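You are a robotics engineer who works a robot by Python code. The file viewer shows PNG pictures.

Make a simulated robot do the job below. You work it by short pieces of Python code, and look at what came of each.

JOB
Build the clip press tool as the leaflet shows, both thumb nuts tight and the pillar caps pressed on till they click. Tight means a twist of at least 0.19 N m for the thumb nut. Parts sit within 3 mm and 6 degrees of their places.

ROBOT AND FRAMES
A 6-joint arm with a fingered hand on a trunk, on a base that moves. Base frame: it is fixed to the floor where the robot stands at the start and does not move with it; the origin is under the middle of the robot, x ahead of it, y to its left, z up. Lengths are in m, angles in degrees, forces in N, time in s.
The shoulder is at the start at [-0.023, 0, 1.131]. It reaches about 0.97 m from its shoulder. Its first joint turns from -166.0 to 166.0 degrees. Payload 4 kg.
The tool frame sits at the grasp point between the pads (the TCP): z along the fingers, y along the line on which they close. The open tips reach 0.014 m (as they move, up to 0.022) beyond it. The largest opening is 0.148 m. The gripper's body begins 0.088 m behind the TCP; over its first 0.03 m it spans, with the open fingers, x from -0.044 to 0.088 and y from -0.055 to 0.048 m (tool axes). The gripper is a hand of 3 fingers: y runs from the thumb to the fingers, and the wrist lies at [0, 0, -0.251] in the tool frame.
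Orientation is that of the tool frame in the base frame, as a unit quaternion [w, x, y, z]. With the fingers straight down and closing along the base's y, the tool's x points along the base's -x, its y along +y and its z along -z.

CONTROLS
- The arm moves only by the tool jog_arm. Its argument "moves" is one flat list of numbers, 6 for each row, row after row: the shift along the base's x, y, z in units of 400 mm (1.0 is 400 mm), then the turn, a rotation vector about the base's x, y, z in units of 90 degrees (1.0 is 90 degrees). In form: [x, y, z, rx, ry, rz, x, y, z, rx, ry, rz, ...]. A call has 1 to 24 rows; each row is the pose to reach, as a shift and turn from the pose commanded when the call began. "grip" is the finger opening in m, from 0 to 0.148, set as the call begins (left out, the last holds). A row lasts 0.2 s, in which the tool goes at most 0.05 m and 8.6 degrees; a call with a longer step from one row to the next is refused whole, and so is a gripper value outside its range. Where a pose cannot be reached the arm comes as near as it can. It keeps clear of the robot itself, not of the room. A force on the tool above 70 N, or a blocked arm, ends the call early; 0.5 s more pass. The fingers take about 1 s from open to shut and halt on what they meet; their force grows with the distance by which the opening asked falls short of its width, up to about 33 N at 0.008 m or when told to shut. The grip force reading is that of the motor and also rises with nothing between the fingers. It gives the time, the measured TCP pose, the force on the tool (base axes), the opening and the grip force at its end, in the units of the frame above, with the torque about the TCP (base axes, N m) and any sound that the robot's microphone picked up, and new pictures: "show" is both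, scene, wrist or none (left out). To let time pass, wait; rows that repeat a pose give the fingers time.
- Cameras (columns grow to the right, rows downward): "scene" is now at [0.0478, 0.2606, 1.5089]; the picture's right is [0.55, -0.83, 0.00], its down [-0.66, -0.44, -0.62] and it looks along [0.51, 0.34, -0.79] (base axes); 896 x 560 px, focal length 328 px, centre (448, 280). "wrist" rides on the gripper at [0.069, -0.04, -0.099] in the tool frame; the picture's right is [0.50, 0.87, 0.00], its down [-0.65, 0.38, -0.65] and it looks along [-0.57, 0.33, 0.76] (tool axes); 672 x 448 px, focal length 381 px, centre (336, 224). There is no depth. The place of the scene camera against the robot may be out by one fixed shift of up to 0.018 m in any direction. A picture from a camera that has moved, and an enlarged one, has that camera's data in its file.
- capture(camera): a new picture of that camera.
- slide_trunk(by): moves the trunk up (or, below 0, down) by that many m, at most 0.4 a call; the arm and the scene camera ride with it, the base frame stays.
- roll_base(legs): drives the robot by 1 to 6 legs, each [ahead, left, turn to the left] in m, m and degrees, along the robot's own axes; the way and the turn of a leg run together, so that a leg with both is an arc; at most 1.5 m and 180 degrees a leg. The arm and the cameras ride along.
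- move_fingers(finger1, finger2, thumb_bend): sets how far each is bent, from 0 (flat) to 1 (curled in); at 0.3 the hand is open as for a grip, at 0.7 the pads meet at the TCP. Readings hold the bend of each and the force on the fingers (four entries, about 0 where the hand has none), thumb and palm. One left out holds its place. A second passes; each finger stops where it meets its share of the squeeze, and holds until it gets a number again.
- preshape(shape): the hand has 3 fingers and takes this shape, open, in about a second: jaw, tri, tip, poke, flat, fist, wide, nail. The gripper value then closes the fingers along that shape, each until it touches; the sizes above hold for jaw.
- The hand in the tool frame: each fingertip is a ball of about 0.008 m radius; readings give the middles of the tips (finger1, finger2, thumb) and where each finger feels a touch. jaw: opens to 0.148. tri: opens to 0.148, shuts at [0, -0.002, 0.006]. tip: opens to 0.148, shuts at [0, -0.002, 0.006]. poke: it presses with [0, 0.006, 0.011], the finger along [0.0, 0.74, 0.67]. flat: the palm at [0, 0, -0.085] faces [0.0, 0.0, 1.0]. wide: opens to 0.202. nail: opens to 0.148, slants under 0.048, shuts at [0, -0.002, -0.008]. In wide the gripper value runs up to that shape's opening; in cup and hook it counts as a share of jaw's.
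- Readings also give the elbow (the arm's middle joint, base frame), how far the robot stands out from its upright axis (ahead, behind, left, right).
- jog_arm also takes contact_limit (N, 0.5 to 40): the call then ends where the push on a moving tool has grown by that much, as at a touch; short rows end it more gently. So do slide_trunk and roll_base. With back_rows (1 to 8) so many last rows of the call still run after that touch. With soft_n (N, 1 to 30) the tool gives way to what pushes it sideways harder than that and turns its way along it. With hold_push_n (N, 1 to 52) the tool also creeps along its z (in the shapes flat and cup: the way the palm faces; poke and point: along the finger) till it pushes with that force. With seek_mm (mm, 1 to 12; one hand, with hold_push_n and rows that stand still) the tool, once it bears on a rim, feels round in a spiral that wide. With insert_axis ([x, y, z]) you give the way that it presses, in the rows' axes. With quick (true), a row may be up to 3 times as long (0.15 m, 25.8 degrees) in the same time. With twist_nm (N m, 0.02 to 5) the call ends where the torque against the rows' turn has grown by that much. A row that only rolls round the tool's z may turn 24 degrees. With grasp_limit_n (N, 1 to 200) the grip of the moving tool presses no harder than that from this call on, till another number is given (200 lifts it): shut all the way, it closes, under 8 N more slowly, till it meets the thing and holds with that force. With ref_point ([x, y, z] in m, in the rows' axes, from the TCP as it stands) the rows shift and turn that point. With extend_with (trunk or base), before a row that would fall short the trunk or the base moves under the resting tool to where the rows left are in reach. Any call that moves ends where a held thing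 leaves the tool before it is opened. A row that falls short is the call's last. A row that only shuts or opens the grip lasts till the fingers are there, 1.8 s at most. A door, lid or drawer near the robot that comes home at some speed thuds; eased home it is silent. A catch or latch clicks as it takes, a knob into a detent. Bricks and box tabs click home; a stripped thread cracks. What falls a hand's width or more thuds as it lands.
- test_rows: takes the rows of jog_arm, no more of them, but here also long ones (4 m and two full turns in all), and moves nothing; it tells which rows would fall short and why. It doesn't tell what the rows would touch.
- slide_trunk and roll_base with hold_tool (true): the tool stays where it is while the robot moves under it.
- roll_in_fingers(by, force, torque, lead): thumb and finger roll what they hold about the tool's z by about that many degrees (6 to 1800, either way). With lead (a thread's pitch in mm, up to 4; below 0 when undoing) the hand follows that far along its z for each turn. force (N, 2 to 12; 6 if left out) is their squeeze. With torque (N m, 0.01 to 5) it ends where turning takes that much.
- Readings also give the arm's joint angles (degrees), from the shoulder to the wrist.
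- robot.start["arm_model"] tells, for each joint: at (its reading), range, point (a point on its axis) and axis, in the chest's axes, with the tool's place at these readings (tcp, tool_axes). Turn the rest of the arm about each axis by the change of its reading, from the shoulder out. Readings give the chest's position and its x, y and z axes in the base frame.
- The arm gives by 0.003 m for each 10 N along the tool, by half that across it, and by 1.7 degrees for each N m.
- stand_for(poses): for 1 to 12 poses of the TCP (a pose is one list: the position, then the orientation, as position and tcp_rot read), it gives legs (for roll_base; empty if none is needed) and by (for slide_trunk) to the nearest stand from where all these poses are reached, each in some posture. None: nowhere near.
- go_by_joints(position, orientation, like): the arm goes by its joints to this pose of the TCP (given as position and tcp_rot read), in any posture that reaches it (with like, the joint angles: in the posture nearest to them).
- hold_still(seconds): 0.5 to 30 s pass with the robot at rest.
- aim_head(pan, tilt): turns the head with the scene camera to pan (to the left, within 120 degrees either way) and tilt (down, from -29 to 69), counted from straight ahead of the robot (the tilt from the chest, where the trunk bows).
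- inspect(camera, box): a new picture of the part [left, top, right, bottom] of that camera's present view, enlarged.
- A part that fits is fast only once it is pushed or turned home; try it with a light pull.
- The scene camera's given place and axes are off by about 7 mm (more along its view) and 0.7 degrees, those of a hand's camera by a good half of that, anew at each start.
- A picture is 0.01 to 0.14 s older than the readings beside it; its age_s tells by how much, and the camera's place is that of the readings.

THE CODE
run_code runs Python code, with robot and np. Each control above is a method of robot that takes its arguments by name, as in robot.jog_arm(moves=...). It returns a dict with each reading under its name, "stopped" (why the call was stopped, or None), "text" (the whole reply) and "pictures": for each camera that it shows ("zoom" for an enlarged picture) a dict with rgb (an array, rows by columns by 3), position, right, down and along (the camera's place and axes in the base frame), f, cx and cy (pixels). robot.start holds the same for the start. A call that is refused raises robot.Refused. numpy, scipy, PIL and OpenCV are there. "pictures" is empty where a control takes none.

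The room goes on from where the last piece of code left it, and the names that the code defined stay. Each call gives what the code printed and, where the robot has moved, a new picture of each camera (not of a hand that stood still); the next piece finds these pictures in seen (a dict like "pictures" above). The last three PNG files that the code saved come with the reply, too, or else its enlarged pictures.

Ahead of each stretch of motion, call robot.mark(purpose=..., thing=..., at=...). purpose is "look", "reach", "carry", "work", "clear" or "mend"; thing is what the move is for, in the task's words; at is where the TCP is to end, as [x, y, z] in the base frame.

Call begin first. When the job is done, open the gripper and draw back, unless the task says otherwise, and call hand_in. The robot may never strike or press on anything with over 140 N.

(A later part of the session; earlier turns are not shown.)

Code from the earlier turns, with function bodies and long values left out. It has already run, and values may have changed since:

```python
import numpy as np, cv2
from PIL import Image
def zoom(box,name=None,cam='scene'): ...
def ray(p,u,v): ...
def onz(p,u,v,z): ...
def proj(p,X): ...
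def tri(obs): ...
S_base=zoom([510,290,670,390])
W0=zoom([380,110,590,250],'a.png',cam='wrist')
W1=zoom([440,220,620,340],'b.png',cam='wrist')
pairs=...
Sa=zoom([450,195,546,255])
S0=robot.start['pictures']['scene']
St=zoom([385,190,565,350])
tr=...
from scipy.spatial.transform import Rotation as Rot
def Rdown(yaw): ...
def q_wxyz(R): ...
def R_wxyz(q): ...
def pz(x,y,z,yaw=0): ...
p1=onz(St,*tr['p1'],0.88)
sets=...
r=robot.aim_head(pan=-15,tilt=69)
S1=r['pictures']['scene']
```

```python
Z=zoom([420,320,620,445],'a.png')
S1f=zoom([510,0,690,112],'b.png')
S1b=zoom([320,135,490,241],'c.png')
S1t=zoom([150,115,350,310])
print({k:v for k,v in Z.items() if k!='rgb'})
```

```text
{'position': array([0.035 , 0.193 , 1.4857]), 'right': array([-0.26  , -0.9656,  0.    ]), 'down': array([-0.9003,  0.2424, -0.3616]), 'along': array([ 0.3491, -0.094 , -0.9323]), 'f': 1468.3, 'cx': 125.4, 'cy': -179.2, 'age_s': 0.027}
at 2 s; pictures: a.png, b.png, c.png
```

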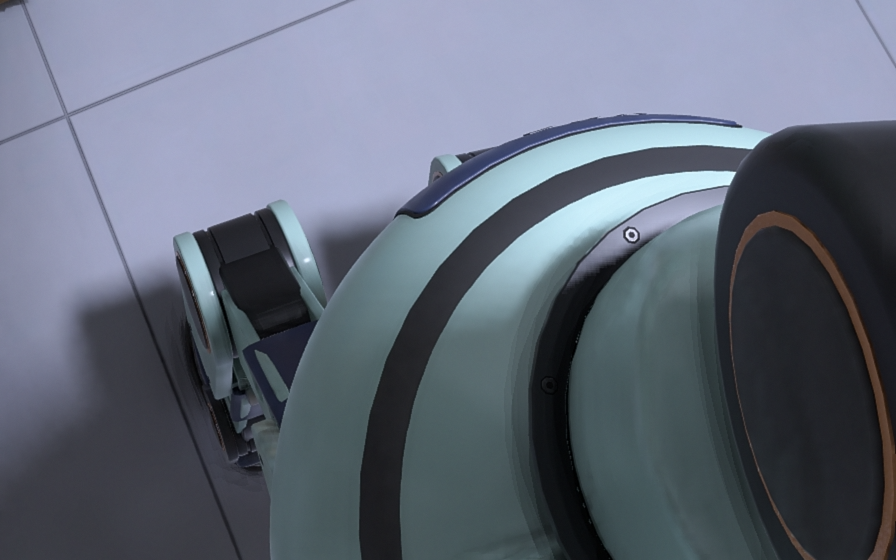

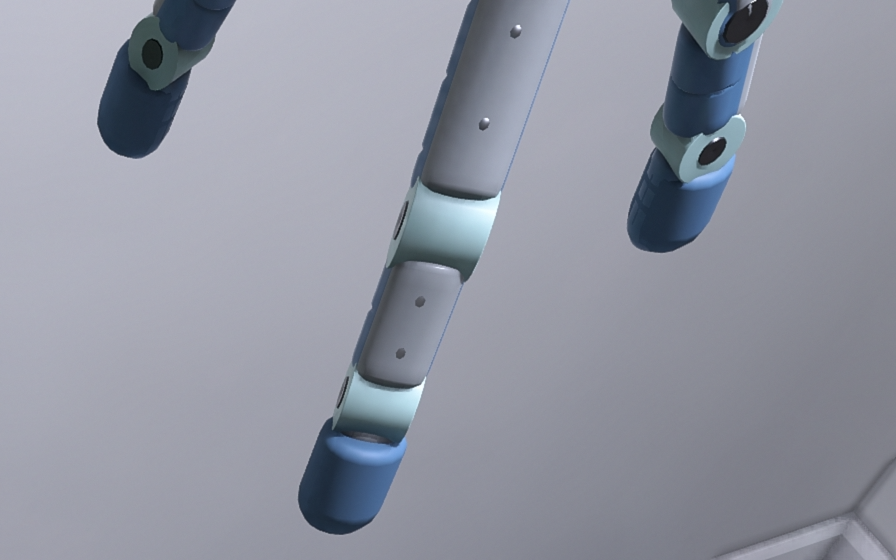

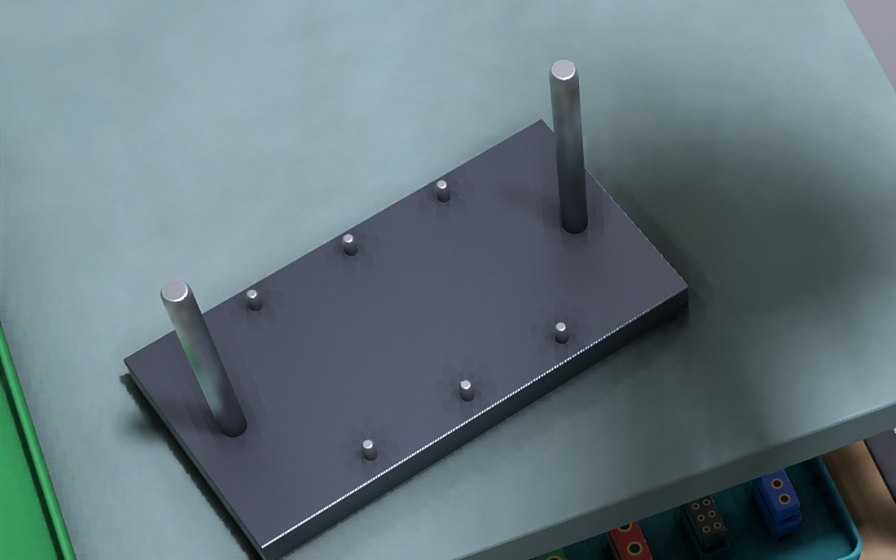

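```python
for z in (0,0.1,0.2,0.3,0.4,0.5): print(z,onz(Z,185,235,z),onz(Z,280,200,z),onz(Z,230,460,z),onz(Z,445,157,z))
Zs=dict(S0); 
u=400+445*200/896; v=440+458*200/896+0
print(u,v)
print(tri([(S0,u,537.5),(Z,185,234)]))
for nm,s in {'a':[pz(0.74,0.45,0.85),pz(0.53,0.11,0.86)],'b':[pz(0.755,0.45,0.85),pz(0.53,0.11,0.86)],'c':[pz(0.77,0.45,0.85),pz(0.53,0.11,0.86)],'d':[pz(0.79,0.45,0.85),pz(0.53,0.11,0.86)],
 'e':[pz(0.77,0.525,0.85),pz(0.53,0.11,0.86)],'f':[pz(0.76,0.525,0.85),pz(0.53,0.11,0.86)],'g':[pz(0.82,0.15,0.85)],'h':[pz(0.84,0.15,0.85)],'i':[pz(0.84,0.0,0.85)]}.items():
    print(nm,robot.stand_for(poses=s)['text'].replace('\n',' | '))
```

```text
0 [0.1565 0.0999 0.    ] [0.1642 0.0003 0.    ] [-0.0486  0.1149  0.    ] [ 0.1614 -0.171  -0.    ]
0.1 [0.1483 0.1062 0.1   ] [0.1555 0.0132 0.1   ] [-0.043   0.1202  0.1   ] [ 0.1529 -0.1465  0.1   ]
0.2 [0.1401 0.1124 0.2   ] [0.1468 0.0262 0.2   ] [-0.0374  0.1254  0.2   ] [ 0.1444 -0.122   0.2   ]
0.3 [0.132  0.1187 0.3   ] [0.1381 0.0392 0.3   ] [-0.0318  0.1307  0.3   ] [ 0.1359 -0.0975  0.3   ]
0.4 [0.1238 0.125  0.4   ] [0.1294 0.0521 0.4   ] [-0.0261  0.1359  0.4   ] [ 0.1274 -0.073   0.4   ]
0.5 [0.1156 0.1312 0.5   ] [0.1207 0.0651 0.5   ] [-0.0205  0.1412  0.5   ] [ 0.1189 -0.0485  0.5   ]
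499.3303571428571 542.2321428571429
(array([ 0.1545,  0.1001, -0.0222]), [0.005, 0.005])
a legs: [[0.075, 0.45, 0.0], [0.0, 0.0, 15.0]] | by: 0.0
b legs: [[0.075, 0.375, 0.0], [0.0, 0.0, -90.0]] | by: 0.0
c legs: None | by: None
d legs: None | by: None
e legs: None | by: None
f legs: [[0.075, 0.45, 0.0], [0.0, 0.0, -90.0]] | by: 0.0
g legs: [[0.6, -0.375, 0.0]] | by: 0.0
h legs: [[0.675, -0.375, 0.0]] | by: 0.0
i legs: [[0.45, -0.375, 0.0]] | by: 0.0
at 2 s; pictures: scene, wrist
```

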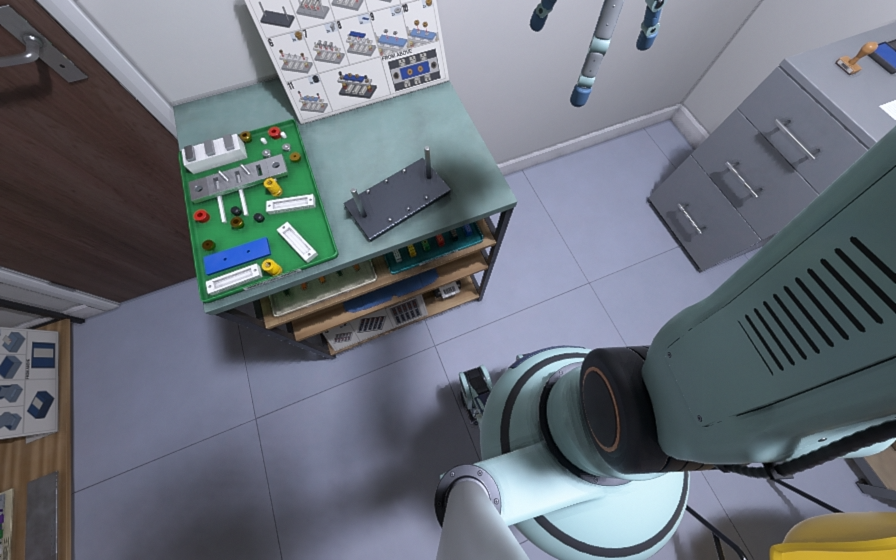

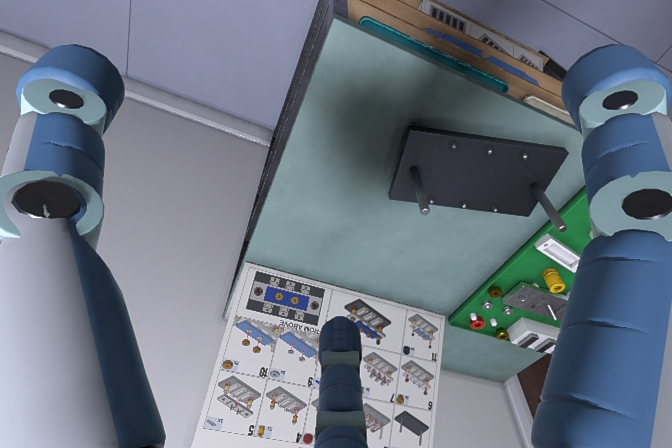

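```python
from scipy.optimize import least_squares
Image.fromarray(S1t['rgb']).save('a.png')
OBS=[]  # (cam type, picture, point name, u, v, sigma px)
def add(cam,p,d,sig=1.0):
    q={k:v for k,v in p.items() if k!='rgb'}
    for k,(u,v) in d.items(): OBS.append((cam,q,k,u,v,sig))
add('scene',S_base,{k:v[0] for k,v in pairs.items()},1.5)
add('wrist',W0,{k:v[1] for k,v in pairs.items()},1.5)
add('scene',S1b,dict(pilL=(175,291),pilR=(564,70),pinFL=(252,293),pinFM=(348,238),pinFR=(442,184),pinNL=(368,443),pinNM=(466,384),pinNR=(561,326),cFL=(123,360),cFR=(542,119),cNL=(262,546),cNR=(689,286)),1.5)
add('scene',Sa,dict(washerA=(584,381),washerB=(740,434),red2=(742,294),nut2=(741,532),studR=(385,352),holeR=(577,497),bush2=(550,199)),2)
add('wrist',W1,dict(washerA=(254,346),washerB=(178,324),red2=(145,393),nut2=(208,276),studR=(432,371),holeR=(304,291),bush2=(233,437)),2)
add('scene',S1f,dict(f1=(340,496),f2=(132,125),th=(661,220)),5)
add('wrist',robot.start['pictures']['wrist'],{},1)
R0=R_wxyz(robot.start['tcp_rot']);p0=np.array(robot.start['position'])
FIX={k:p0+R0.apply(t) for k,t in zip(['f1','f2','th'],robot.start['fingertips'])}
def corr(p,c):
    B=np.stack([p['right'],p['down'],p['along']],1)
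    U,_,Vt=np.linalg.svd(B);B=U@Vt
    q=dict(p);q['position']=np.array(p['position'])+B@c[:3]+(c[6:9] if len(c)>6 else 0)
    B2=B@Rot.from_rotvec(c[3:6]).as_matrix()
    q['right'],q['down'],q['along']=B2[:,0],B2[:,1],B2[:,2]
    return q
def BA(verbose=True):
    names=sorted({o[2] for o in OBS if o[2] not in FIX})
    names=[n for n in names if sum(o[2]==n for o in OBS)>1]
    X0=[tri([(o[1],o[3],o[4]) for o in OBS if o[2]==n])[0] for n in names]
    ob=[o for o in OBS if o[2] in names or o[2] in FIX]
    pri=np.array([.005,.005,.008,.008,.008,.008,.008,.008,.008, .003,.003,.004,.005,.005,.005])
    def res(x):
        cs,cw=x[:9],x[9:15];X=dict(zip(names,x[15:].reshape(-1,3)));X.update(FIX)
        r=[x[:15]/pri];cache={}
        for cam,p,n,u,v,s in ob:
            if id(p) not in cache: cache[id(p)]=corr(p,cs if cam=='scene' else cw)
            r.append((proj(cache[id(p)],X[n])-[u,v])/s)
        return np.concatenate(r)
    s=least_squares(res,np.concatenate([np.zeros(15),np.ravel(X0)]),x_scale=0.001)
    if verbose: print('rms',np.sqrt(np.mean(s.fun[15:]**2)),'cs',s.x[:9],'cw',s.x[9:15])
    return s.x[:9],s.x[9:15],dict(zip(names,s.x[15:].reshape(-1,3)))
cs,cw,PT=BA()
for k,v in PT.items(): print(k,v)
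print(onz(corr(S0,cs),388,304,0.835),onz(corr(S0,cs),707,444,0.835))
```

```text
rms 0.2579883948243317 cs [-0.0044  0.0029 -0.0039 -0.0105  0.0038 -0.0034  0.0041  0.0052 -0.0024] cw [-0.0014  0.0003 -0.0039 -0.0035 -0.0001  0.0003]
bush2 [0.7651 0.5254 0.8509]
cFL [0.5108 0.3209 0.8454]
cFR [0.5911 0.1153 0.8453]
cNL [0.4054 0.279  0.8457]
cNR [0.4852 0.074  0.8456]
holeR [0.654  0.4593 0.8507]
nut2 [0.6726 0.4146 0.8461]
pilL [0.466  0.2803 0.9398]
pilR [0.5304 0.1144 0.9399]
pinFL [0.5235 0.2601 0.8538]
pinFM [0.5414 0.2142 0.8541]
pinFR [0.5593 0.1683 0.8539]
pinNL [0.437  0.2264 0.8545]
pinNM [0.4551 0.1806 0.8541]
pinNR [0.473  0.1345 0.8539]
red2 [0.7616 0.4566 0.8485]
studR [0.645  0.5224 0.8819]
washerA [0.705  0.4816 0.8437]
washerB [0.7105 0.4323 0.8444]
[0.3325 0.6307 0.835 ] [ 0.4249 -0.0684  0.835 ]
at 2 s; pictures: a.png
```

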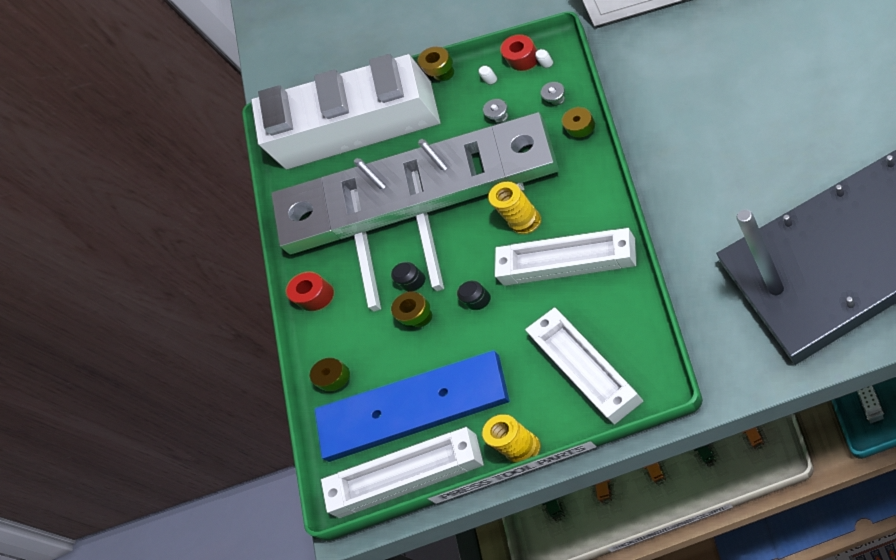

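```python
robot.mark(purpose='reach',thing='stand in front of the parts tray and base plate',at=[0.486,0.328,1.195])
r=robot.roll_base(legs=[[0.085,0.41,0]])
print(r['text'])
print({k:v for k,v in r['pictures']['scene'].items() if k!='rgb'})
```

```text
t: 5.8
position: [0.4859, 0.3328, 1.1945]
tcp_rot: [0.0, -0.001, 1.0, 0.0]
contact_force: [1.1, 0.0, 0.7]
ft_torque: [0.01, -0.04, -0.02]
gripper_width: 0.148
grasp_force: 0.0
shape: jaw
bend: [0.3, 0.3, 0.3]
finger forces: [0.0, 0.0, 0.1, 0.0, 0.1, 0.1]
fingertips: [[0.0704, 0.041, 0.0066], [-0.0709, 0.0412, 0.0061], [0.0001, -0.082, 0.0052]]
joint angles: [12.1, 0.7, 0.0, 97.2, 1.6, 75.0, -102.5]
elbow: [0.1502, 0.4085, 1.4965]
trunk travel left (down, up): [-0.28, 0.036]
robot x, y, heading: [0.0862, 0.4148, 0.0]
stands out: [0.484, 0.274, 0.344, 0.26]
chest position: [0.0328, 0.4144, 1.1345]
chest axes: [[0.992, 0.0016, -0.1261], [-0.0016, 1.0, 0.0004], [0.1261, -0.0002, 0.992]]
head pan, tilt: [-15.1, 68.8]
{'position': array([0.1194, 0.6071, 1.4858]), 'right': array([-0.2587, -0.966 , -0.0004]), 'down': array([-0.9006,  0.2413, -0.3614]), 'along': array([ 0.3492, -0.0931, -0.9324]), 'f': 327.7, 'cx': 448.0, 'cy': 280.0, 'age_s': 0.052}
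at 6 s; pictures: scene, wrist
```

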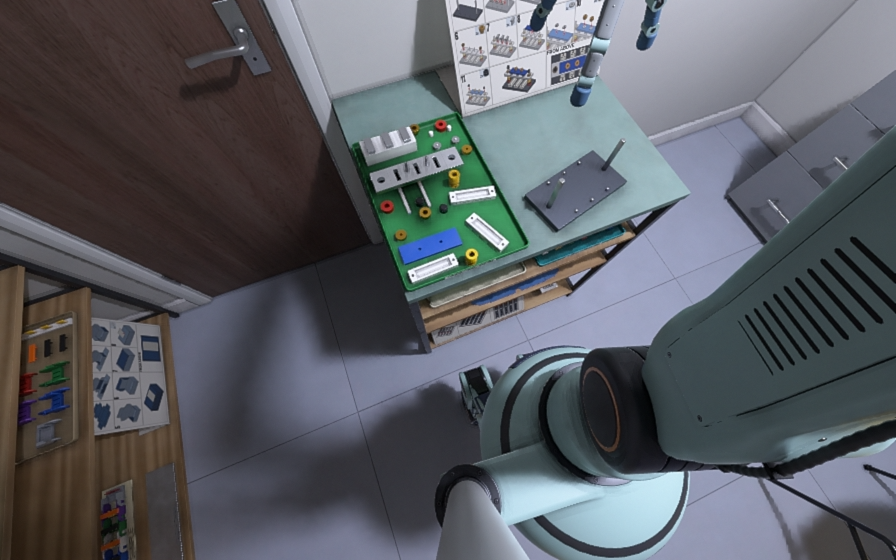

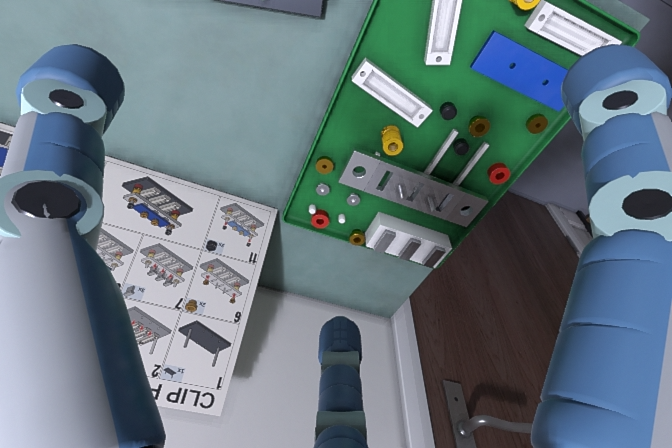

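```python
LAST=r
def mosaic(cam,box,scale=6):
    W,H=(896,560) if cam=='scene' else (672,448)
    tw,th=W/scale,H/scale
    l,t,rr,b=box
    nx=int(np.ceil((rr-l)/tw-1e-6));ny=int(np.ceil((b-t)/th-1e-6))
    l=max(0,min(l,W-nx*tw));t=max(0,min(t,H-ny*th))
    img=np.zeros((ny*H,nx*W,3),np.uint8);out=None
    for j in range(ny):
        for i in range(nx):
            p=robot.inspect(camera=cam,box=[float(l+i*tw),float(t+j*th),float(min(W,l+(i+1)*tw)),float(min(H,t+(j+1)*th))])['pictures']['zoom']
            if out is None: out=dict(p)
            ex=out['cx']-i*W-p['cx'];ey=out['cy']-j*H-p['cy']
            im=p['rgb']
            if abs(ex)>0.3 or abs(ey)>0.3 or abs(p['f']-out['f'])>0.3 or im.shape[:2]!=(H,W):
                s=out['f']/p['f']
                M=np.array([[s,0,out['cx']-i*W-s*p['cx']],[0,s,out['cy']-j*H-s*p['cy']]])
                im=cv2.warpAffine(im,M,(W,H),borderMode=cv2.BORDER_REPLICATE)
            img[j*H:(j+1)*H,i*W:(i+1)*W]=im
    out['rgb']=img;out['cam']=cam
    return out
def crop(p,box,s=1.0):
    l,t,rr,b=[int(round(x)) for x in box]
    H,W=p['rgb'].shape[:2];l=max(l,0);t=max(t,0);rr=min(rr,W);b=min(b,H)
    q=dict(p);im=p['rgb'][t:b,l:rr]
    if s!=1: im=cv2.resize(im,None,fx=s,fy=s,interpolation=cv2.INTER_CUBIC if s>1 else cv2.INTER_AREA)
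    q['rgb']=im.copy();q['f']=p['f']*s;q['cx']=(p['cx']-l)*s;q['cy']=(p['cy']-t)*s
    return q
def save(p,n): Image.fromarray(p['rgb'] if isinstance(p,dict) else p).save(n)
MS=mosaic('scene',[340,105,638,291],6)
MW=mosaic('wrist',[270,0,606,298],6)
print(MS['rgb'].shape,MS['f'],MS['cx'],MS['cy'],MW['rgb'].shape,MW['f'],MW['cx'],MW['cy'])
A=crop(MS,[60,30,1160,1116]);B=crop(MS,[1050,150,1792,780])
C=crop(MW,[50,600,1500,1700])
save(A,'a.png');save(B,'b.png');save(C,'c.png')
```

```text
(1120, 1792, 3) 1966.9 648.1 1050.3 (1792, 2016, 3) 2283.5 396.0 1343.4
at 6 s; pictures: a.png, b.png, c.png
```

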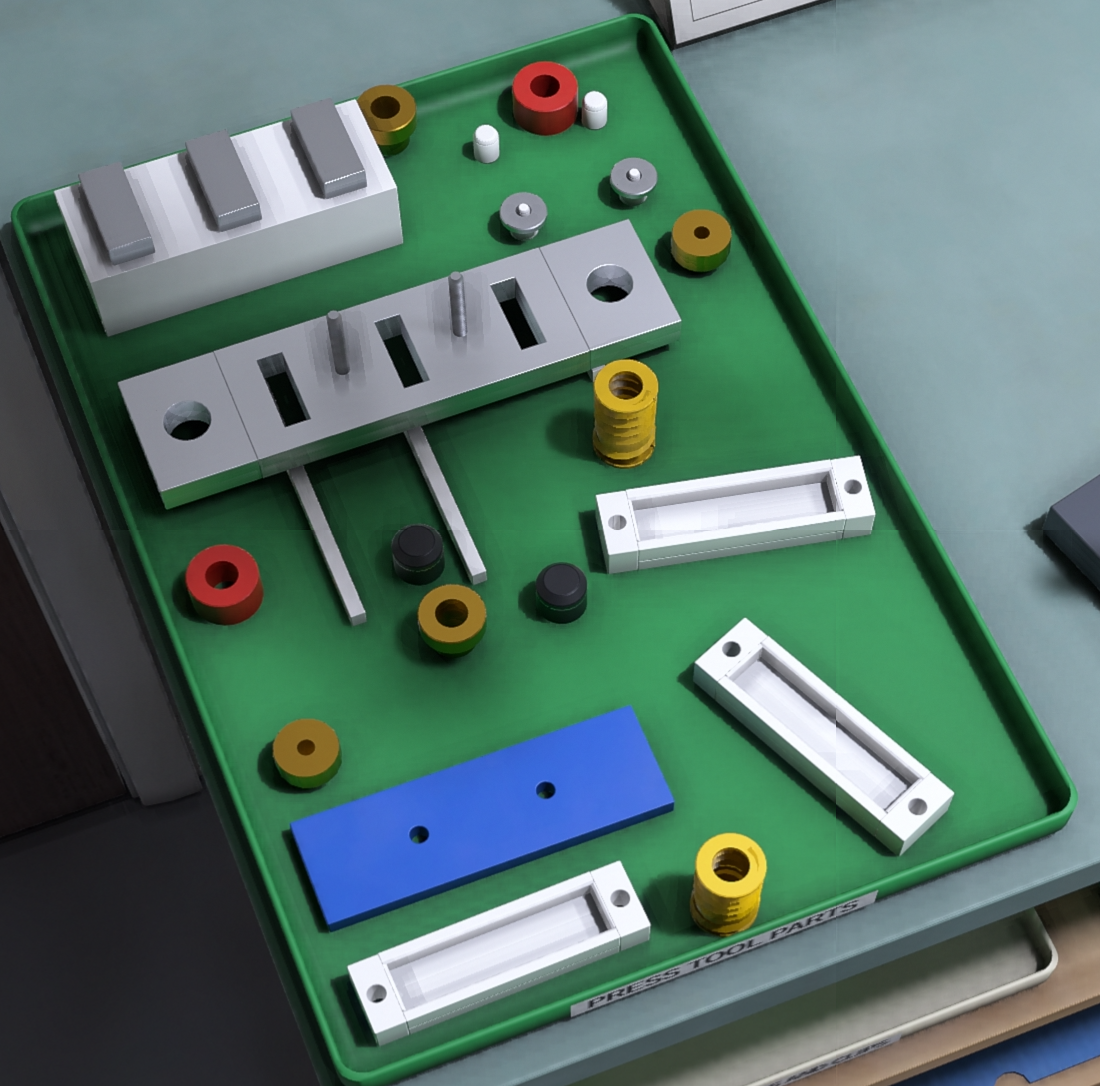

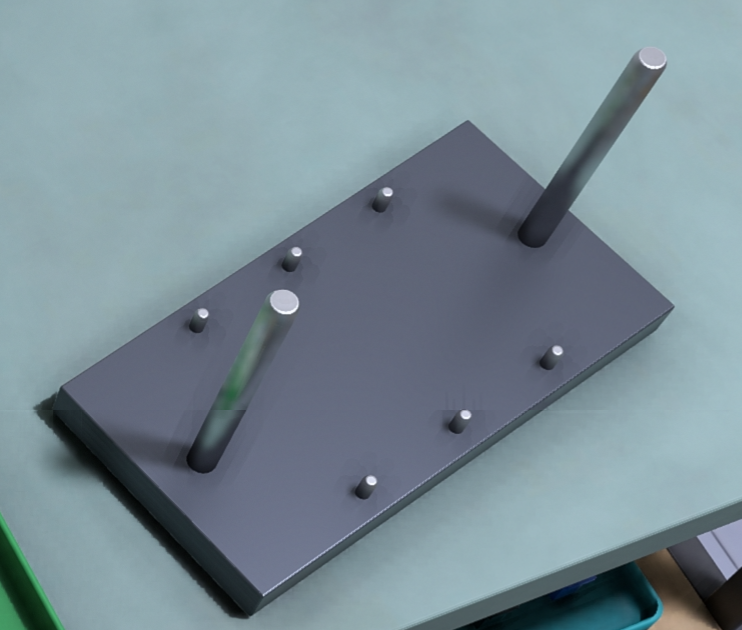

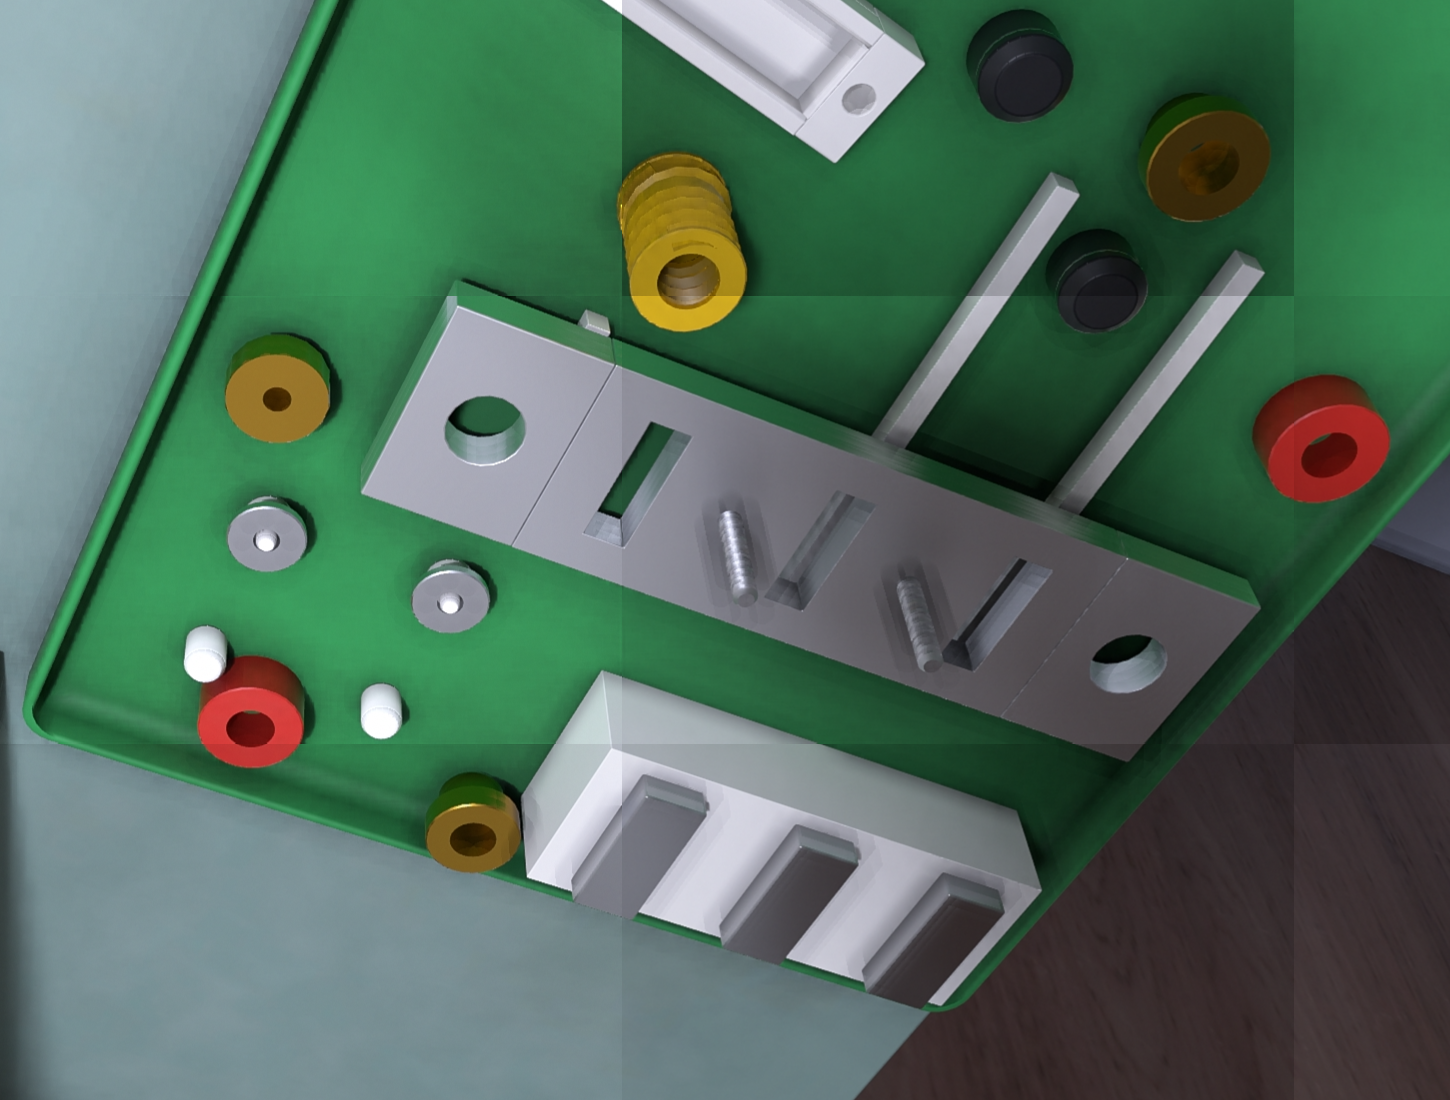

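```python
D=crop(MW,[450,0,2016,850]);save(D,'a.png')
```

```text
at 6 s; pictures: a.png
```

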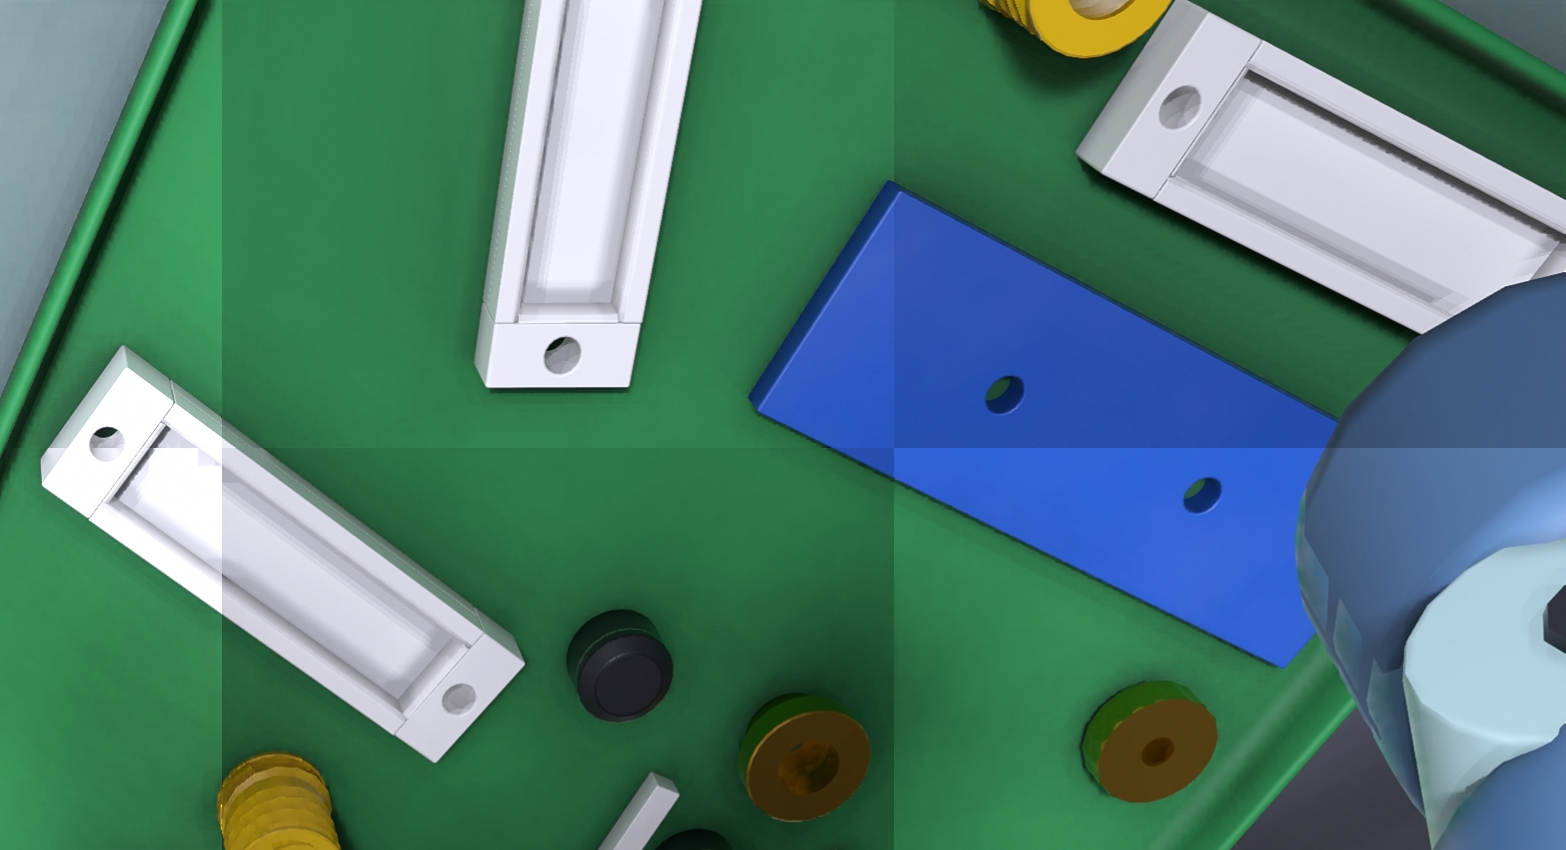

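```python
add('scene',A,dict(washerA=(524,208),washerB=(634,174),red2=(545,85),nut2=(702,233),studR=(457,276),studL=(334,315),holeR=(610,283),holeL=(187,420),bush2=(385,106),
 red1=(222,574),bush1=(451,612),nut1=(306,747),cap1=(417,544),cap2=(562,581),spr2=(626,385),spr1=(731,864),
 d3a=(617,522),d3b=(852,487),d2a=(732,649),d2b=(917,806),d1a=(620,898),d1b=(377,993),bl1=(545,790),bl2=(419,834),
 plNR=(680,320),plFR=(628,220),plFL=(118,382),plNL=(162,494),bxNR=(396,190),bxNL=(90,283),blFR=(631,707),blFL=(290,823),blNR=(674,802)),1.5)
add('scene',B,dict(pilL=(284,302),pilR=(652,58),pinFL=(202.5,313),pinFM=(296.5,251.5),pinFR=(387,191.5),pinNL=(371,480),pinNM=(465.5,414),pinNR=(557.5,350),cFL=(61,387),cFR=(468,120),cNL=(263,597),cNR=(675,307)),1.5)
add('wrist',C,dict(washerA=(450,604),washerB=(266,541),red2=(250,729),nut2=(277,399),studR=(744,596),studL=(930,662),holeR=(485,430),holeL=(1128,663),bush2=(473,839),
 red1=(1329,455),bush1=(1208,165),cap1=(1099,300),cap2=(1027,84),spr2=(688,279),plNR=(456,306),plFR=(361,492),plFL=(1128,761),plNL=(1260,607),bxNR=(610,747),bxNL=(1042,889)),1.5)
add('wrist',D,dict(d3a=(459,699),d3b=(106,444),d2a=(562,355),d1a=(1179,107),bl1=(1004,394),bl2=(1202,495),nut1=(1157,751),blFR=(758,411),blFL=(1284,668),blNR=(902,191)),1.5)
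add('scene',S1t,dict(spr1=(499,426),spr2=(504,193),d3a=(503,260),d3b=(623,243),d2a=(545,322),d2b=(618,400),d1a=(463,445),d1b=(333,492),bl1=(443,392),bl2=(376,414),red1=(305,286),bush1=(407,305),nut1=(326,372),nut2=(576,118),red2=(517,46),bush2=(433,57),holeL=(300,211),holeR=(522,144)),1.5)
add('scene',St,dict(spr1=(357,414),spr2=(529,234),d3a=(481,283),d3b=(587,346),d2a=(466,358),d2b=(466,473),d1a=(317,400),d1b=(200,353),bl1=(342,346),bl2=(282,321),red1=(323,186),bush1=(379,260),nut1=(279,260),holeL=(372,132)),1.5)
cs,cw,PT=BA()
for k,v in PT.items(): print(k,v)
for a,b in [('pilL','pilR'),('holeL','holeR'),('d1a','d1b'),('d2a','d2b'),('d3a','d3b'),('pinFL','pinNL'),('pinFL','pinFR'),('bl1','bl2'),('studL','studR'),('plNR','plFR'),('plNR','plNL'),('blFR','blNR'),('blFR','blFL')]: print(a,b,np.linalg.norm(PT[a]-PT[b]))
```

```text
rms 0.3681525427404216 cs [-0.0036  0.0022 -0.0035 -0.0101  0.0023 -0.0046  0.      0.0076 -0.    ] cw [-0.0042  0.0006 -0.0053 -0.0033  0.0009 -0.0013]
bl1 [0.4464 0.5462 0.8348]
bl2 [0.4403 0.5957 0.8356]
blFL [0.4567 0.6406 0.836 ]
blFR [0.4731 0.5065 0.8346]
blNR [0.4296 0.5014 0.835 ]
bush1 [0.5221 0.5631 0.8462]
bush2 [0.7706 0.5329 0.8459]
bxNL [0.6982 0.6681 0.8595]
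bxNR [0.7162 0.5399 0.857 ]
cFL [0.5135 0.3251 0.8399]
cFR [0.5957 0.1169 0.839 ]
cNL [0.4068 0.2827 0.8397]
cNR [0.4883 0.0749 0.8392]
cap1 [0.5602 0.5688 0.8403]
cap2 [0.5283 0.5188 0.8422]
d1a [0.3943 0.5315 0.8409]
d1b [0.3808 0.6243 0.8409]
d2a [0.4836 0.4637 0.8407]
d2b [0.4029 0.4164 0.84  ]
d3a [0.5493 0.4909 0.8408]
d3b [0.5424 0.3972 0.8395]
holeL [0.6338 0.6435 0.8469]
holeR [0.6574 0.4651 0.8458]
nut1 [0.4827 0.6284 0.8416]
nut2 [0.6772 0.4203 0.8406]
pilL [0.4681 0.2837 0.9356]
pilR [0.534  0.1159 0.9351]
pinFL [0.5267 0.2636 0.8482]
pinFM [0.5448 0.217  0.8485]
pinFR [0.5632 0.1705 0.8482]
pinNL [0.439  0.2293 0.8488]
pinNM [0.4574 0.1828 0.8485]
pinNR [0.4756 0.1361 0.8482]
plFL [0.6587 0.6666 0.8469]
plFR [0.6876 0.4492 0.8448]
plNL [0.6037 0.6597 0.8461]
plNR [0.6332 0.4421 0.8446]
red1 [0.564  0.644  0.8423]
red2 [0.7692 0.4634 0.8419]
spr1 [0.3878 0.4938 0.8642]
spr2 [0.594  0.4756 0.8628]
studL [0.6425 0.5788 0.8774]
studR [0.6488 0.529  0.8773]
washerA [0.7096 0.4881 0.8387]
washerB [0.716  0.4385 0.8384]
pilL pilR 0.18032537878408078
holeL holeR 0.17998391912924736
d1a d1b 0.09377683147312073
d2a d2b 0.09354111421000078
d3a d3b 0.09396595448934641
pinFL pinNL 0.09410047248917787
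pinFL pinFR 0.09996378967659014
bl1 bl2 0.04983442648700266
studL studR 0.050207342840289895
plNR plFR 0.05484501305877641
plNR plNL 0.21954836564594435
blFR blNR 0.04374453095730564
blFR blFL 0.13508188114245934
at 6 s; pictures: none, as the robot has not moved
```

```python
from scipy.ndimage import map_coordinates, gaussian_filter
def cal(p):
    return corr(p,cs if p.get('cam','scene')=='scene' else cw)
def circ(c,r,n=40,R=None,a0=0,a1=360):
    a=np.radians(np.linspace(a0,a1,n,endpoint=False))
    P_=np.stack([r*np.cos(a),r*np.sin(a),0*a],1);T=np.stack([-np.sin(a),np.cos(a),0*a],1)
    if R is not None: P_=R.apply(P_);T=R.apply(T)
    return P_+np.asarray(c),T
def seg(a,b,n=20,m=0.08):
    a=np.asarray(a,float);b=np.asarray(b,float);t=np.linspace(m,1-m,n)[:,None]
    return a+(b-a)*t,np.tile((b-a)/np.linalg.norm(b-a),(n,1))
def cat(L): return np.concatenate([l[0] for l in L]),np.concatenate([l[1] for l in L])
def xf(PT_,c,R): return R.apply(PT_[0])+np.asarray(c),R.apply(PT_[1])
def rect(L,W,n=20):
    c=[(-L/2,-W/2,0),(L/2,-W/2,0),(L/2,W/2,0),(-L/2,W/2,0)]
    return cat([seg(c[i],c[(i+1)%4],n if i%2==0 else max(6,int(n*W/L*1.5))) for i in range(4)])
def Rz(d): return Rot.from_euler('z',d,degrees=True)
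def find_edges(p,X,T,s,thr=2.0):
    if '_sm' not in p or p['_sm'].shape!=p['rgb'].shape: p['_sm']=gaussian_filter(np.sqrt(p['rgb'].astype(np.float32)*255),(0.8,0.8,0))
    im=p['_sm'];H,W=im.shape[:2]
    uv=proj(p,X);t=proj(p,X+T*1e-4)-uv;t/=np.linalg.norm(t,axis=1)[:,None];n=np.stack([-t[:,1],t[:,0]],1)
    d=np.arange(-s-1,s+1.01,0.5)
    prof=0
    for o in(-1.5,0,1.5):
        q=uv[:,None,:]+n[:,None,:]*d[None,:,None]+t[:,None,:]*o
        prof=prof+np.stack([map_coordinates(im[...,c],[q[...,1]-0.5,q[...,0]-0.5],order=1,mode='nearest') for c in range(3)],-1)/3
    g=np.linalg.norm(prof[:,2:]-prof[:,:-2],axis=-1);dd=d[1:-1]
    k=np.argmax(g*np.exp(-0.5*(dd/(s*0.8))**2),1);i=np.arange(len(k))
    for _ in range(3):
        k=np.clip(k,1,len(dd)-2);k=k+np.where(g[i,k+1]>g[i,k],1,np.where(g[i,k-1]>g[i,k],-1,0))
    ok=(k>0)&(k<len(dd)-1);k=np.clip(k,1,len(dd)-2)
    a,b,c=g[i,k-1],g[i,k],g[i,k+1];den=a-2*b+c
    off=dd[k]+0.5*np.clip(np.where(den<-1e-6,0.5*(a-c)/np.minimum(den,-1e-6),0),-1,1)
    ok&=(b>thr)&(uv[:,0]>2)&(uv[:,1]>2)&(uv[:,0]<W-2)&(uv[:,1]<H-2)
    return uv+n*off[:,None],n,ok
def fit(pics,model,x0,search=(10,6,3,2),prior=None,thr=2.0,verbose=True):
    x=np.array(x0,float);x00=x.copy()
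    for s in search:
        X,T=model(x);E=[find_edges(p,X,T,s,thr) for p in pics]
        def res(y):
            X=model(y)[0]
            r=[(((proj(p,X)-e)*n).sum(1))[ok] for p,(e,n,ok) in zip(pics,E)]
            if prior is not None: r.append((y-x00)/np.asarray(prior))
            return np.concatenate(r)
        sol=least_squares(res,x,loss='cauchy',f_scale=max(0.6,s/5),x_scale='jac',diff_step=None)
        x=sol.x
    if verbose: print('  fit med %.2f px, inl %d/%d'%(np.median(np.abs(sol.fun)),(np.abs(sol.fun)<1).sum(),len(X)*len(pics)))
    return x
def over(p,Xs,name=None,pad=40,s=None,box=None,col=(255,0,255)):
    X=np.concatenate([np.atleast_2d(x) for x in Xs]);uv=proj(p,X)
    if box is None: box=[uv[:,0].min()-pad,uv[:,1].min()-pad,uv[:,0].max()+pad,uv[:,1].max()+pad]
    H,W=p['rgb'].shape[:2];box=[max(0,box[0]),max(0,box[1]),min(W,box[2]),min(H,box[3])]
    if s is None: s=min(4,1000/(box[2]-box[0]),800/(box[3]-box[1]))
    q=crop(p,box,s);q.pop('_sm',None);im=q['rgb'].copy()
    for u,v in proj(q,X):
        if abs(u)<1e4 and abs(v)<1e4: cv2.circle(im,(int(round((u-0.5)*16)),int(round((v-0.5)*16))),20,col,-1,cv2.LINE_AA,4)
    if name: save(im,name)
    return q,im
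def ortho(p,z,x0,x1,y0,y1,res=0.0004):
    xs=np.arange(x1,x0,-res);ys=np.arange(y1,y0,-res)
    G=np.stack(list(np.meshgrid(xs,ys,indexing='ij'))+[np.full((len(xs),len(ys)),z)],-1)
    uv=proj(p,G.reshape(-1,3)).reshape(len(xs),len(ys),2).astype(np.float32)-0.5
    return cv2.remap(p['rgb'],uv[...,0],uv[...,1],cv2.INTER_LINEAR)
ms,mw=cal(MS),cal(MW)
def die_model(x): # x,y,z,yaw,L,W,rh
    return xf(cat([rect(x[4],x[5]),circ((0.047,0,0),x[6],20),circ((-0.047,0,0),x[6],20)]),x[:3],Rz(x[3]))
DIE={}
for k in('d1','d2','d3'):
    a,b=PT[k+'a'],PT[k+'b'];c=(a+b)/2
    DIE[k]=fit([ms,mw],die_model,[*c,np.degrees(np.arctan2(*(a-b)[1::-1])),0.11,0.027,0.0034],search=(5,3,2));print(k,DIE[k])
im=ortho(ms,0.8405,0.33,0.81,0.33,0.72)
for x in np.arange(0.35,0.81,0.05): cv2.putText(im,'%.2f'%x,(0,int((0.81-x)/0.0004)),0,0.5,(255,255,0),1);cv2.line(im,(0,int((0.81-x)/0.0004)),(60,int((0.81-x)/0.0004)),(255,255,0))
for y in np.arange(0.35,0.72,0.05): cv2.putText(im,'%.2f'%y,(int((0.72-y)/0.0004),15),0,0.5,(255,255,0),1);cv2.line(im,(int((0.72-y)/0.0004),0),(int((0.72-y)/0.0004),40),(255,255,0))
save(im,'a.png')
over(ms,[die_model(DIE[k])[0] for k in DIE],'b.png');
print(tri([(cal(dict(A,cam='scene')),637,17),(cal(dict(C,cam='wrist')),28,722)]),tri([(cal(dict(A,cam='scene')),473,572),(cal(dict(C,cam='wrist')),1058,185)]))
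```

```text
Traceback (most recent call last):
  File "code18", line 70, in <module>
    DIE[k]=fit([ms,mw],die_model,[*c,np.degrees(np.arctan2(*(a-b)[1::-1])),0.11,0.027,0.0034],search=(5,3,2));print(k,DIE[k])
           ~~~^^^^^^^^^^^^^^^^^^^^^^^^^^^^^^^^^^^^^^^^^^^^^^^^^^^^^^^^^^^^^^^^^^^^^^^^^^^^^^^^^^^^^^^^^^^^^^^
  File "code18", line 45, in fit
    sol=least_squares(res,x,loss='cauchy',f_scale=max(0.6,s/5),x_scale='jac',diff_step=None)
  File "code18", line 42, in res
    r=[(((proj(p,X)-e)*n).sum(1))[ok] for p,(e,n,ok) in zip(pics,E)]
          ~~~~~~~~~^~
ValueError: operands could not be broadcast together with shapes (92,2) (94,2)
at 6 s; pictures: none, as the robot has not moved
```

```python
def rect(L,W,n=20,m=8):
    c=[(-L/2,-W/2,0),(L/2,-W/2,0),(L/2,W/2,0),(-L/2,W/2,0)]
    return cat([seg(c[i],c[(i+1)%4],n if i%2==0 else m) for i in range(4)])
for k in('d1','d2','d3'):
    a,b=PT[k+'a'],PT[k+'b'];c=(a+b)/2
    DIE[k]=fit([ms,mw],die_model,[*c,np.degrees(np.arctan2(*(a-b)[1::-1])),0.11,0.027,0.0034],search=(5,3,2));print(k,DIE[k])
im=ortho(ms,0.8405,0.33,0.81,0.33,0.72)
for x in np.arange(0.35,0.81,0.05): cv2.putText(im,'%.2f'%x,(0,int((0.81-x)/0.0004)),0,0.5,(255,255,0),1);cv2.line(im,(0,int((0.81-x)/0.0004)),(60,int((0.81-x)/0.0004)),(255,255,0))
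for y in np.arange(0.35,0.72,0.05): cv2.putText(im,'%.2f'%y,(int((0.72-y)/0.0004),15),0,0.5,(255,255,0),1);cv2.line(im,(int((0.72-y)/0.0004),0),(int((0.72-y)/0.0004),40),(255,255,0))
save(im,'a.png')
over(ms,[die_model(DIE[k])[0] for k in DIE],'b.png');
print(tri([(cal(dict(A,cam='scene')),637,17),(cal(dict(C,cam='wrist')),28,722)]),tri([(cal(dict(A,cam='scene')),473,572),(cal(dict(C,cam='wrist')),1058,185)]))
```

```text
fit med 0.20 px, inl 138/192
d1 [  0.3874   0.5781   0.8412 -81.6012   0.106    0.0282   0.0035]
  fit med 0.16 px, inl 134/192
d2 [ 0.443   0.4401  0.8406 30.3673  0.1081  0.0282  0.0034]
  fit med 0.21 px, inl 163/192
d3 [ 0.5459  0.4441  0.8401 85.4468  0.1089  0.0282  0.0034]
(array([0.8021, 0.4135, 0.8359]), [0.0005, 0.0005]) (array([0.5477, 0.5488, 0.8289]), [0.0013, 0.0013])
at 6 s; pictures: a.png, b.png
```

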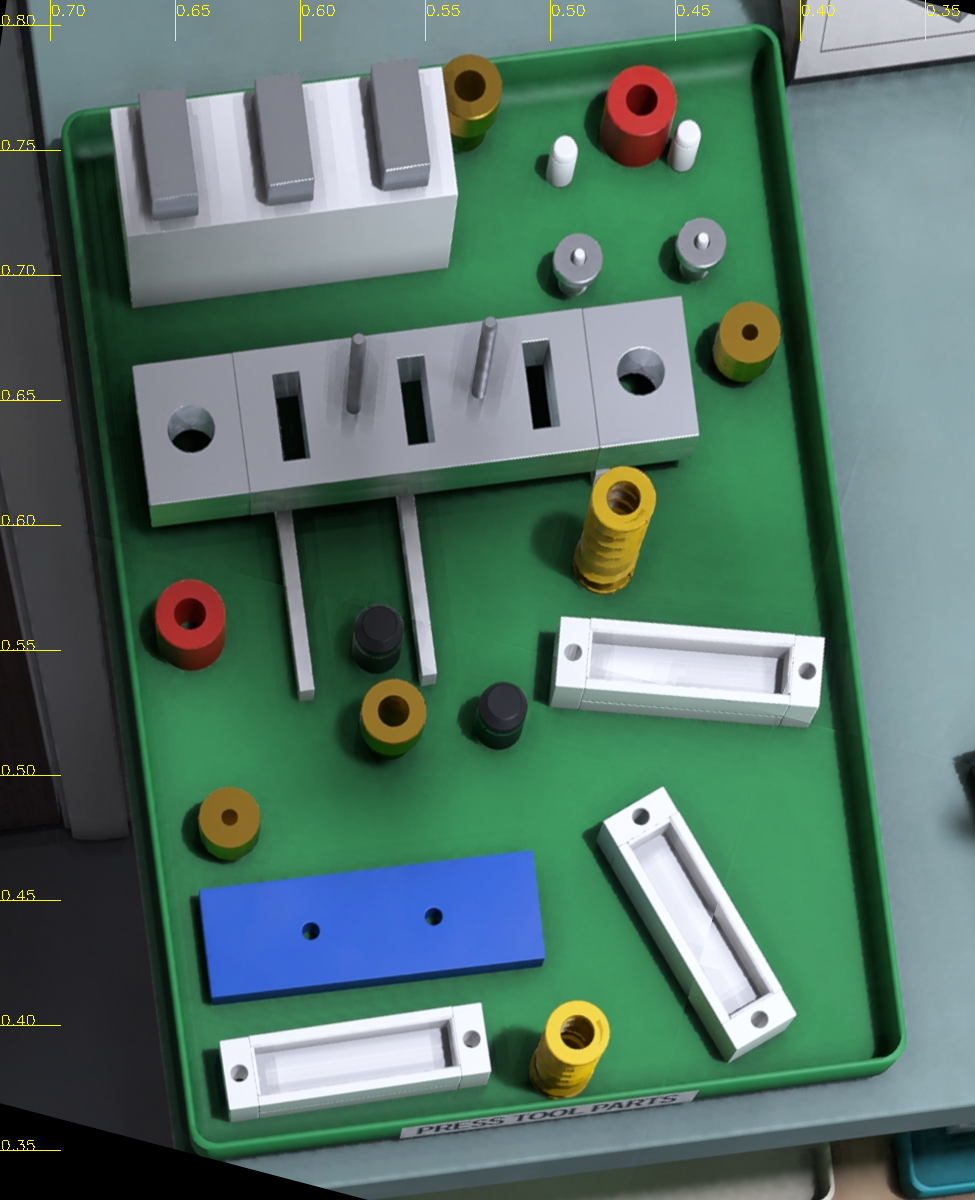

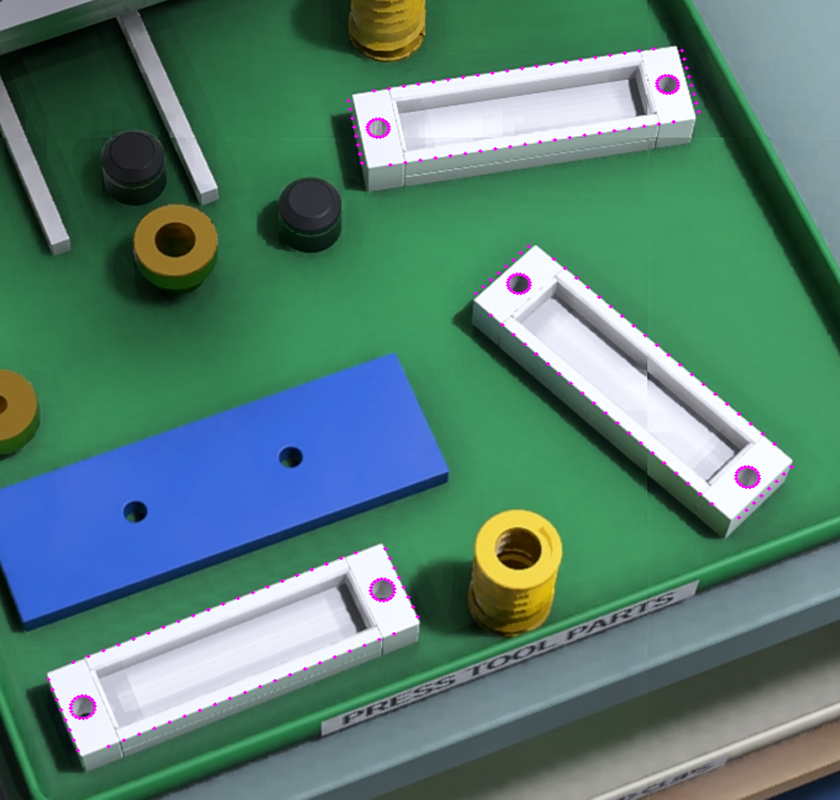

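```python
def pose(r=None):
    r=r or LAST; return np.array(r['position'],float),R_wxyz(r['tcp_rot'])
def yaw_of(R):
    y=R.apply([0,1,0]);a=np.degrees(np.arctan2(y[1],y[0]))-90
    return (a+275)%360-275
def rep(r,full=False):
    p,R=pose(r);z=R.apply([0,0,1])
    print('t',r['t'],'p',p,'yaw %.2f'%yaw_of(R),'zax',z[:2],'F',r['contact_force'],'T',r['ft_torque'],'w',r['gripper_width'],'g',r['grasp_force'],'stop',r['stopped'])
    known={'stopped','text','t','position','tcp_rot','contact_force','ft_torque','gripper_width','grasp_force','shape','bend','finger forces','fingertips','joint angles','elbow','trunk travel left (down, up)','robot x, y, heading','stands out','chest position','chest axes','head pan, tilt','pictures'}
    ex={k:v for k,v in r.items() if k not in known}
    if ex: print('   ',ex)
    if full: print('    tips',r['fingertips'],'ff',r['finger forces'],'bend',r['bend'],'J',r['joint angles'])
def do(fn,full=False,**kw):
    global LAST
    r=fn(**kw);LAST=r;rep(r,full);return r
def rows_for(wps,vmax=0.045,amax=8.0,rnd=0.03,tilt=None,nmin=2):
    # wps: list of (pos,yaw); smooth path from the measured pose
    p0,R0=pose();y0=yaw_of(R0)
    Q=[np.r_[p0,y0]]+[np.r_[np.asarray(p,float),y] for p,y in wps]
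    pts=[Q[0]]
    for i in range(1,len(Q)-1):
        a,b,c=Q[i-1],Q[i],Q[i+1];la=np.linalg.norm((a-b)[:3]);lc=np.linalg.norm((c-b)[:3])
        A_=b+(a-b)*min(0.5,rnd/max(la,1e-6));C_=b+(c-b)*min(0.5,rnd/max(lc,1e-6))
        pts+=[(1-t)**2*A_+2*t*(1-t)*b+t*t*C_ for t in np.linspace(0,1,9)]
    pts=np.array(pts+[Q[-1]]);d=np.diff(pts,axis=0)
    s=np.r_[0,np.cumsum(np.maximum(np.maximum(np.linalg.norm(d[:,:3],axis=1)/vmax,np.abs(d[:,3])/amax),1e-9))]
    n=max(nmin,int(np.ceil(s[-1]+1.8)));w=np.ones(n)
    if n>=5: w[0]=0.5;w[-1]=0.25;w[-2]=0.6
    elif n>=3: w[0]=0.7;w[-1]=0.5
    u=np.cumsum(w)/w.sum()
    Rt=tilt if tilt is not None else Rot.identity()
    e0=(R0*Rdown(y0).inv()).as_rotvec();e1=Rt.as_rotvec()
    rows=[]
    for f in u:
        q=np.array([np.interp(f*s[-1],s,pts[:,j]) for j in range(4)])
        R=Rot.from_rotvec(e0*(1-f)+e1*f)*Rdown(q[3])
        rows.append((q[:3],R))
    return rows
def flat(rows,p0,R0):
    out=[]
    for p,R in rows: out+=list((p-p0)/0.4)+list((R*R0.inv()).as_rotvec(degrees=True)/90)
    return [float(v) for v in out]
def go(wps,full=False,vmax=0.045,amax=8.0,rnd=0.03,tilt=None,nmin=2,**kw):
    rows=rows_for(wps,vmax,amax,rnd,tilt,nmin);p0,R0=pose()
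    while rows:
        k=len(rows) if len(rows)<=24 else min(24,(len(rows)+1)//2)
        r=do(robot.jog_arm,full,moves=flat(rows[:k],p0,R0),**kw)
        if r['stopped']: break
        p0,R0=rows[k-1];rows=rows[k:]
    return r
def rel(d,n=1,turn=(0,0,0),full=False,**kw):
    m=[]
    for i in range(1,n+1): m+=list(np.array(d,float)*i/n/0.4)+list(np.array(turn,float)*i/n/90)
    return do(robot.jog_arm,full,moves=[float(v) for v in m],**kw)
def ydir(yaw): return Rdown(yaw).apply([0,1,0])
def mark(purpose,thing,at): robot.mark(purpose=purpose,thing=thing,at=[round(float(v),4) for v in at])
d=DIE['d2'];yw=d[3];g=d[:3]+0.0073*ydir(yw)
mark('reach','first die block',[g[0],g[1],0.846])
go([([g[0],g[1],0.90],yw)],grip=0.064,full=True)
V1=mosaic('wrist',[0,0,672,448],3);save(crop(V1,[0,0,2016,1344],0.7),'a.png')
V1s=mosaic('scene',[420,160,569,253],6);save(V1s,'b.png')
```

```text
t 8.1 p [0.4394 0.4468 0.8992] yaw 30.38 zax [-0.003   0.0033] F [-0.1, -0.1, 0.4] T [0.0, 0.02, 0.0] w 0.0638 g 0.1 stop None
    {"joints allow a turn about the tool's z of": [280.0, -60.0]}
    tips [[0.0339, 0.0196, 0.0063], [-0.0342, 0.0189, 0.0064], [-0.0001, -0.0396, 0.0064]] ff [0.0, 0.1, 0.0, 0.0, 0.0, 0.0] bend [0.53, 0.53, 0.52] J [-4.8, 19.2, 0.0, 129.0, -1.0, 24.6, -114.6]
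at 8 s; pictures: scene, wrist, a.png, b.png
```

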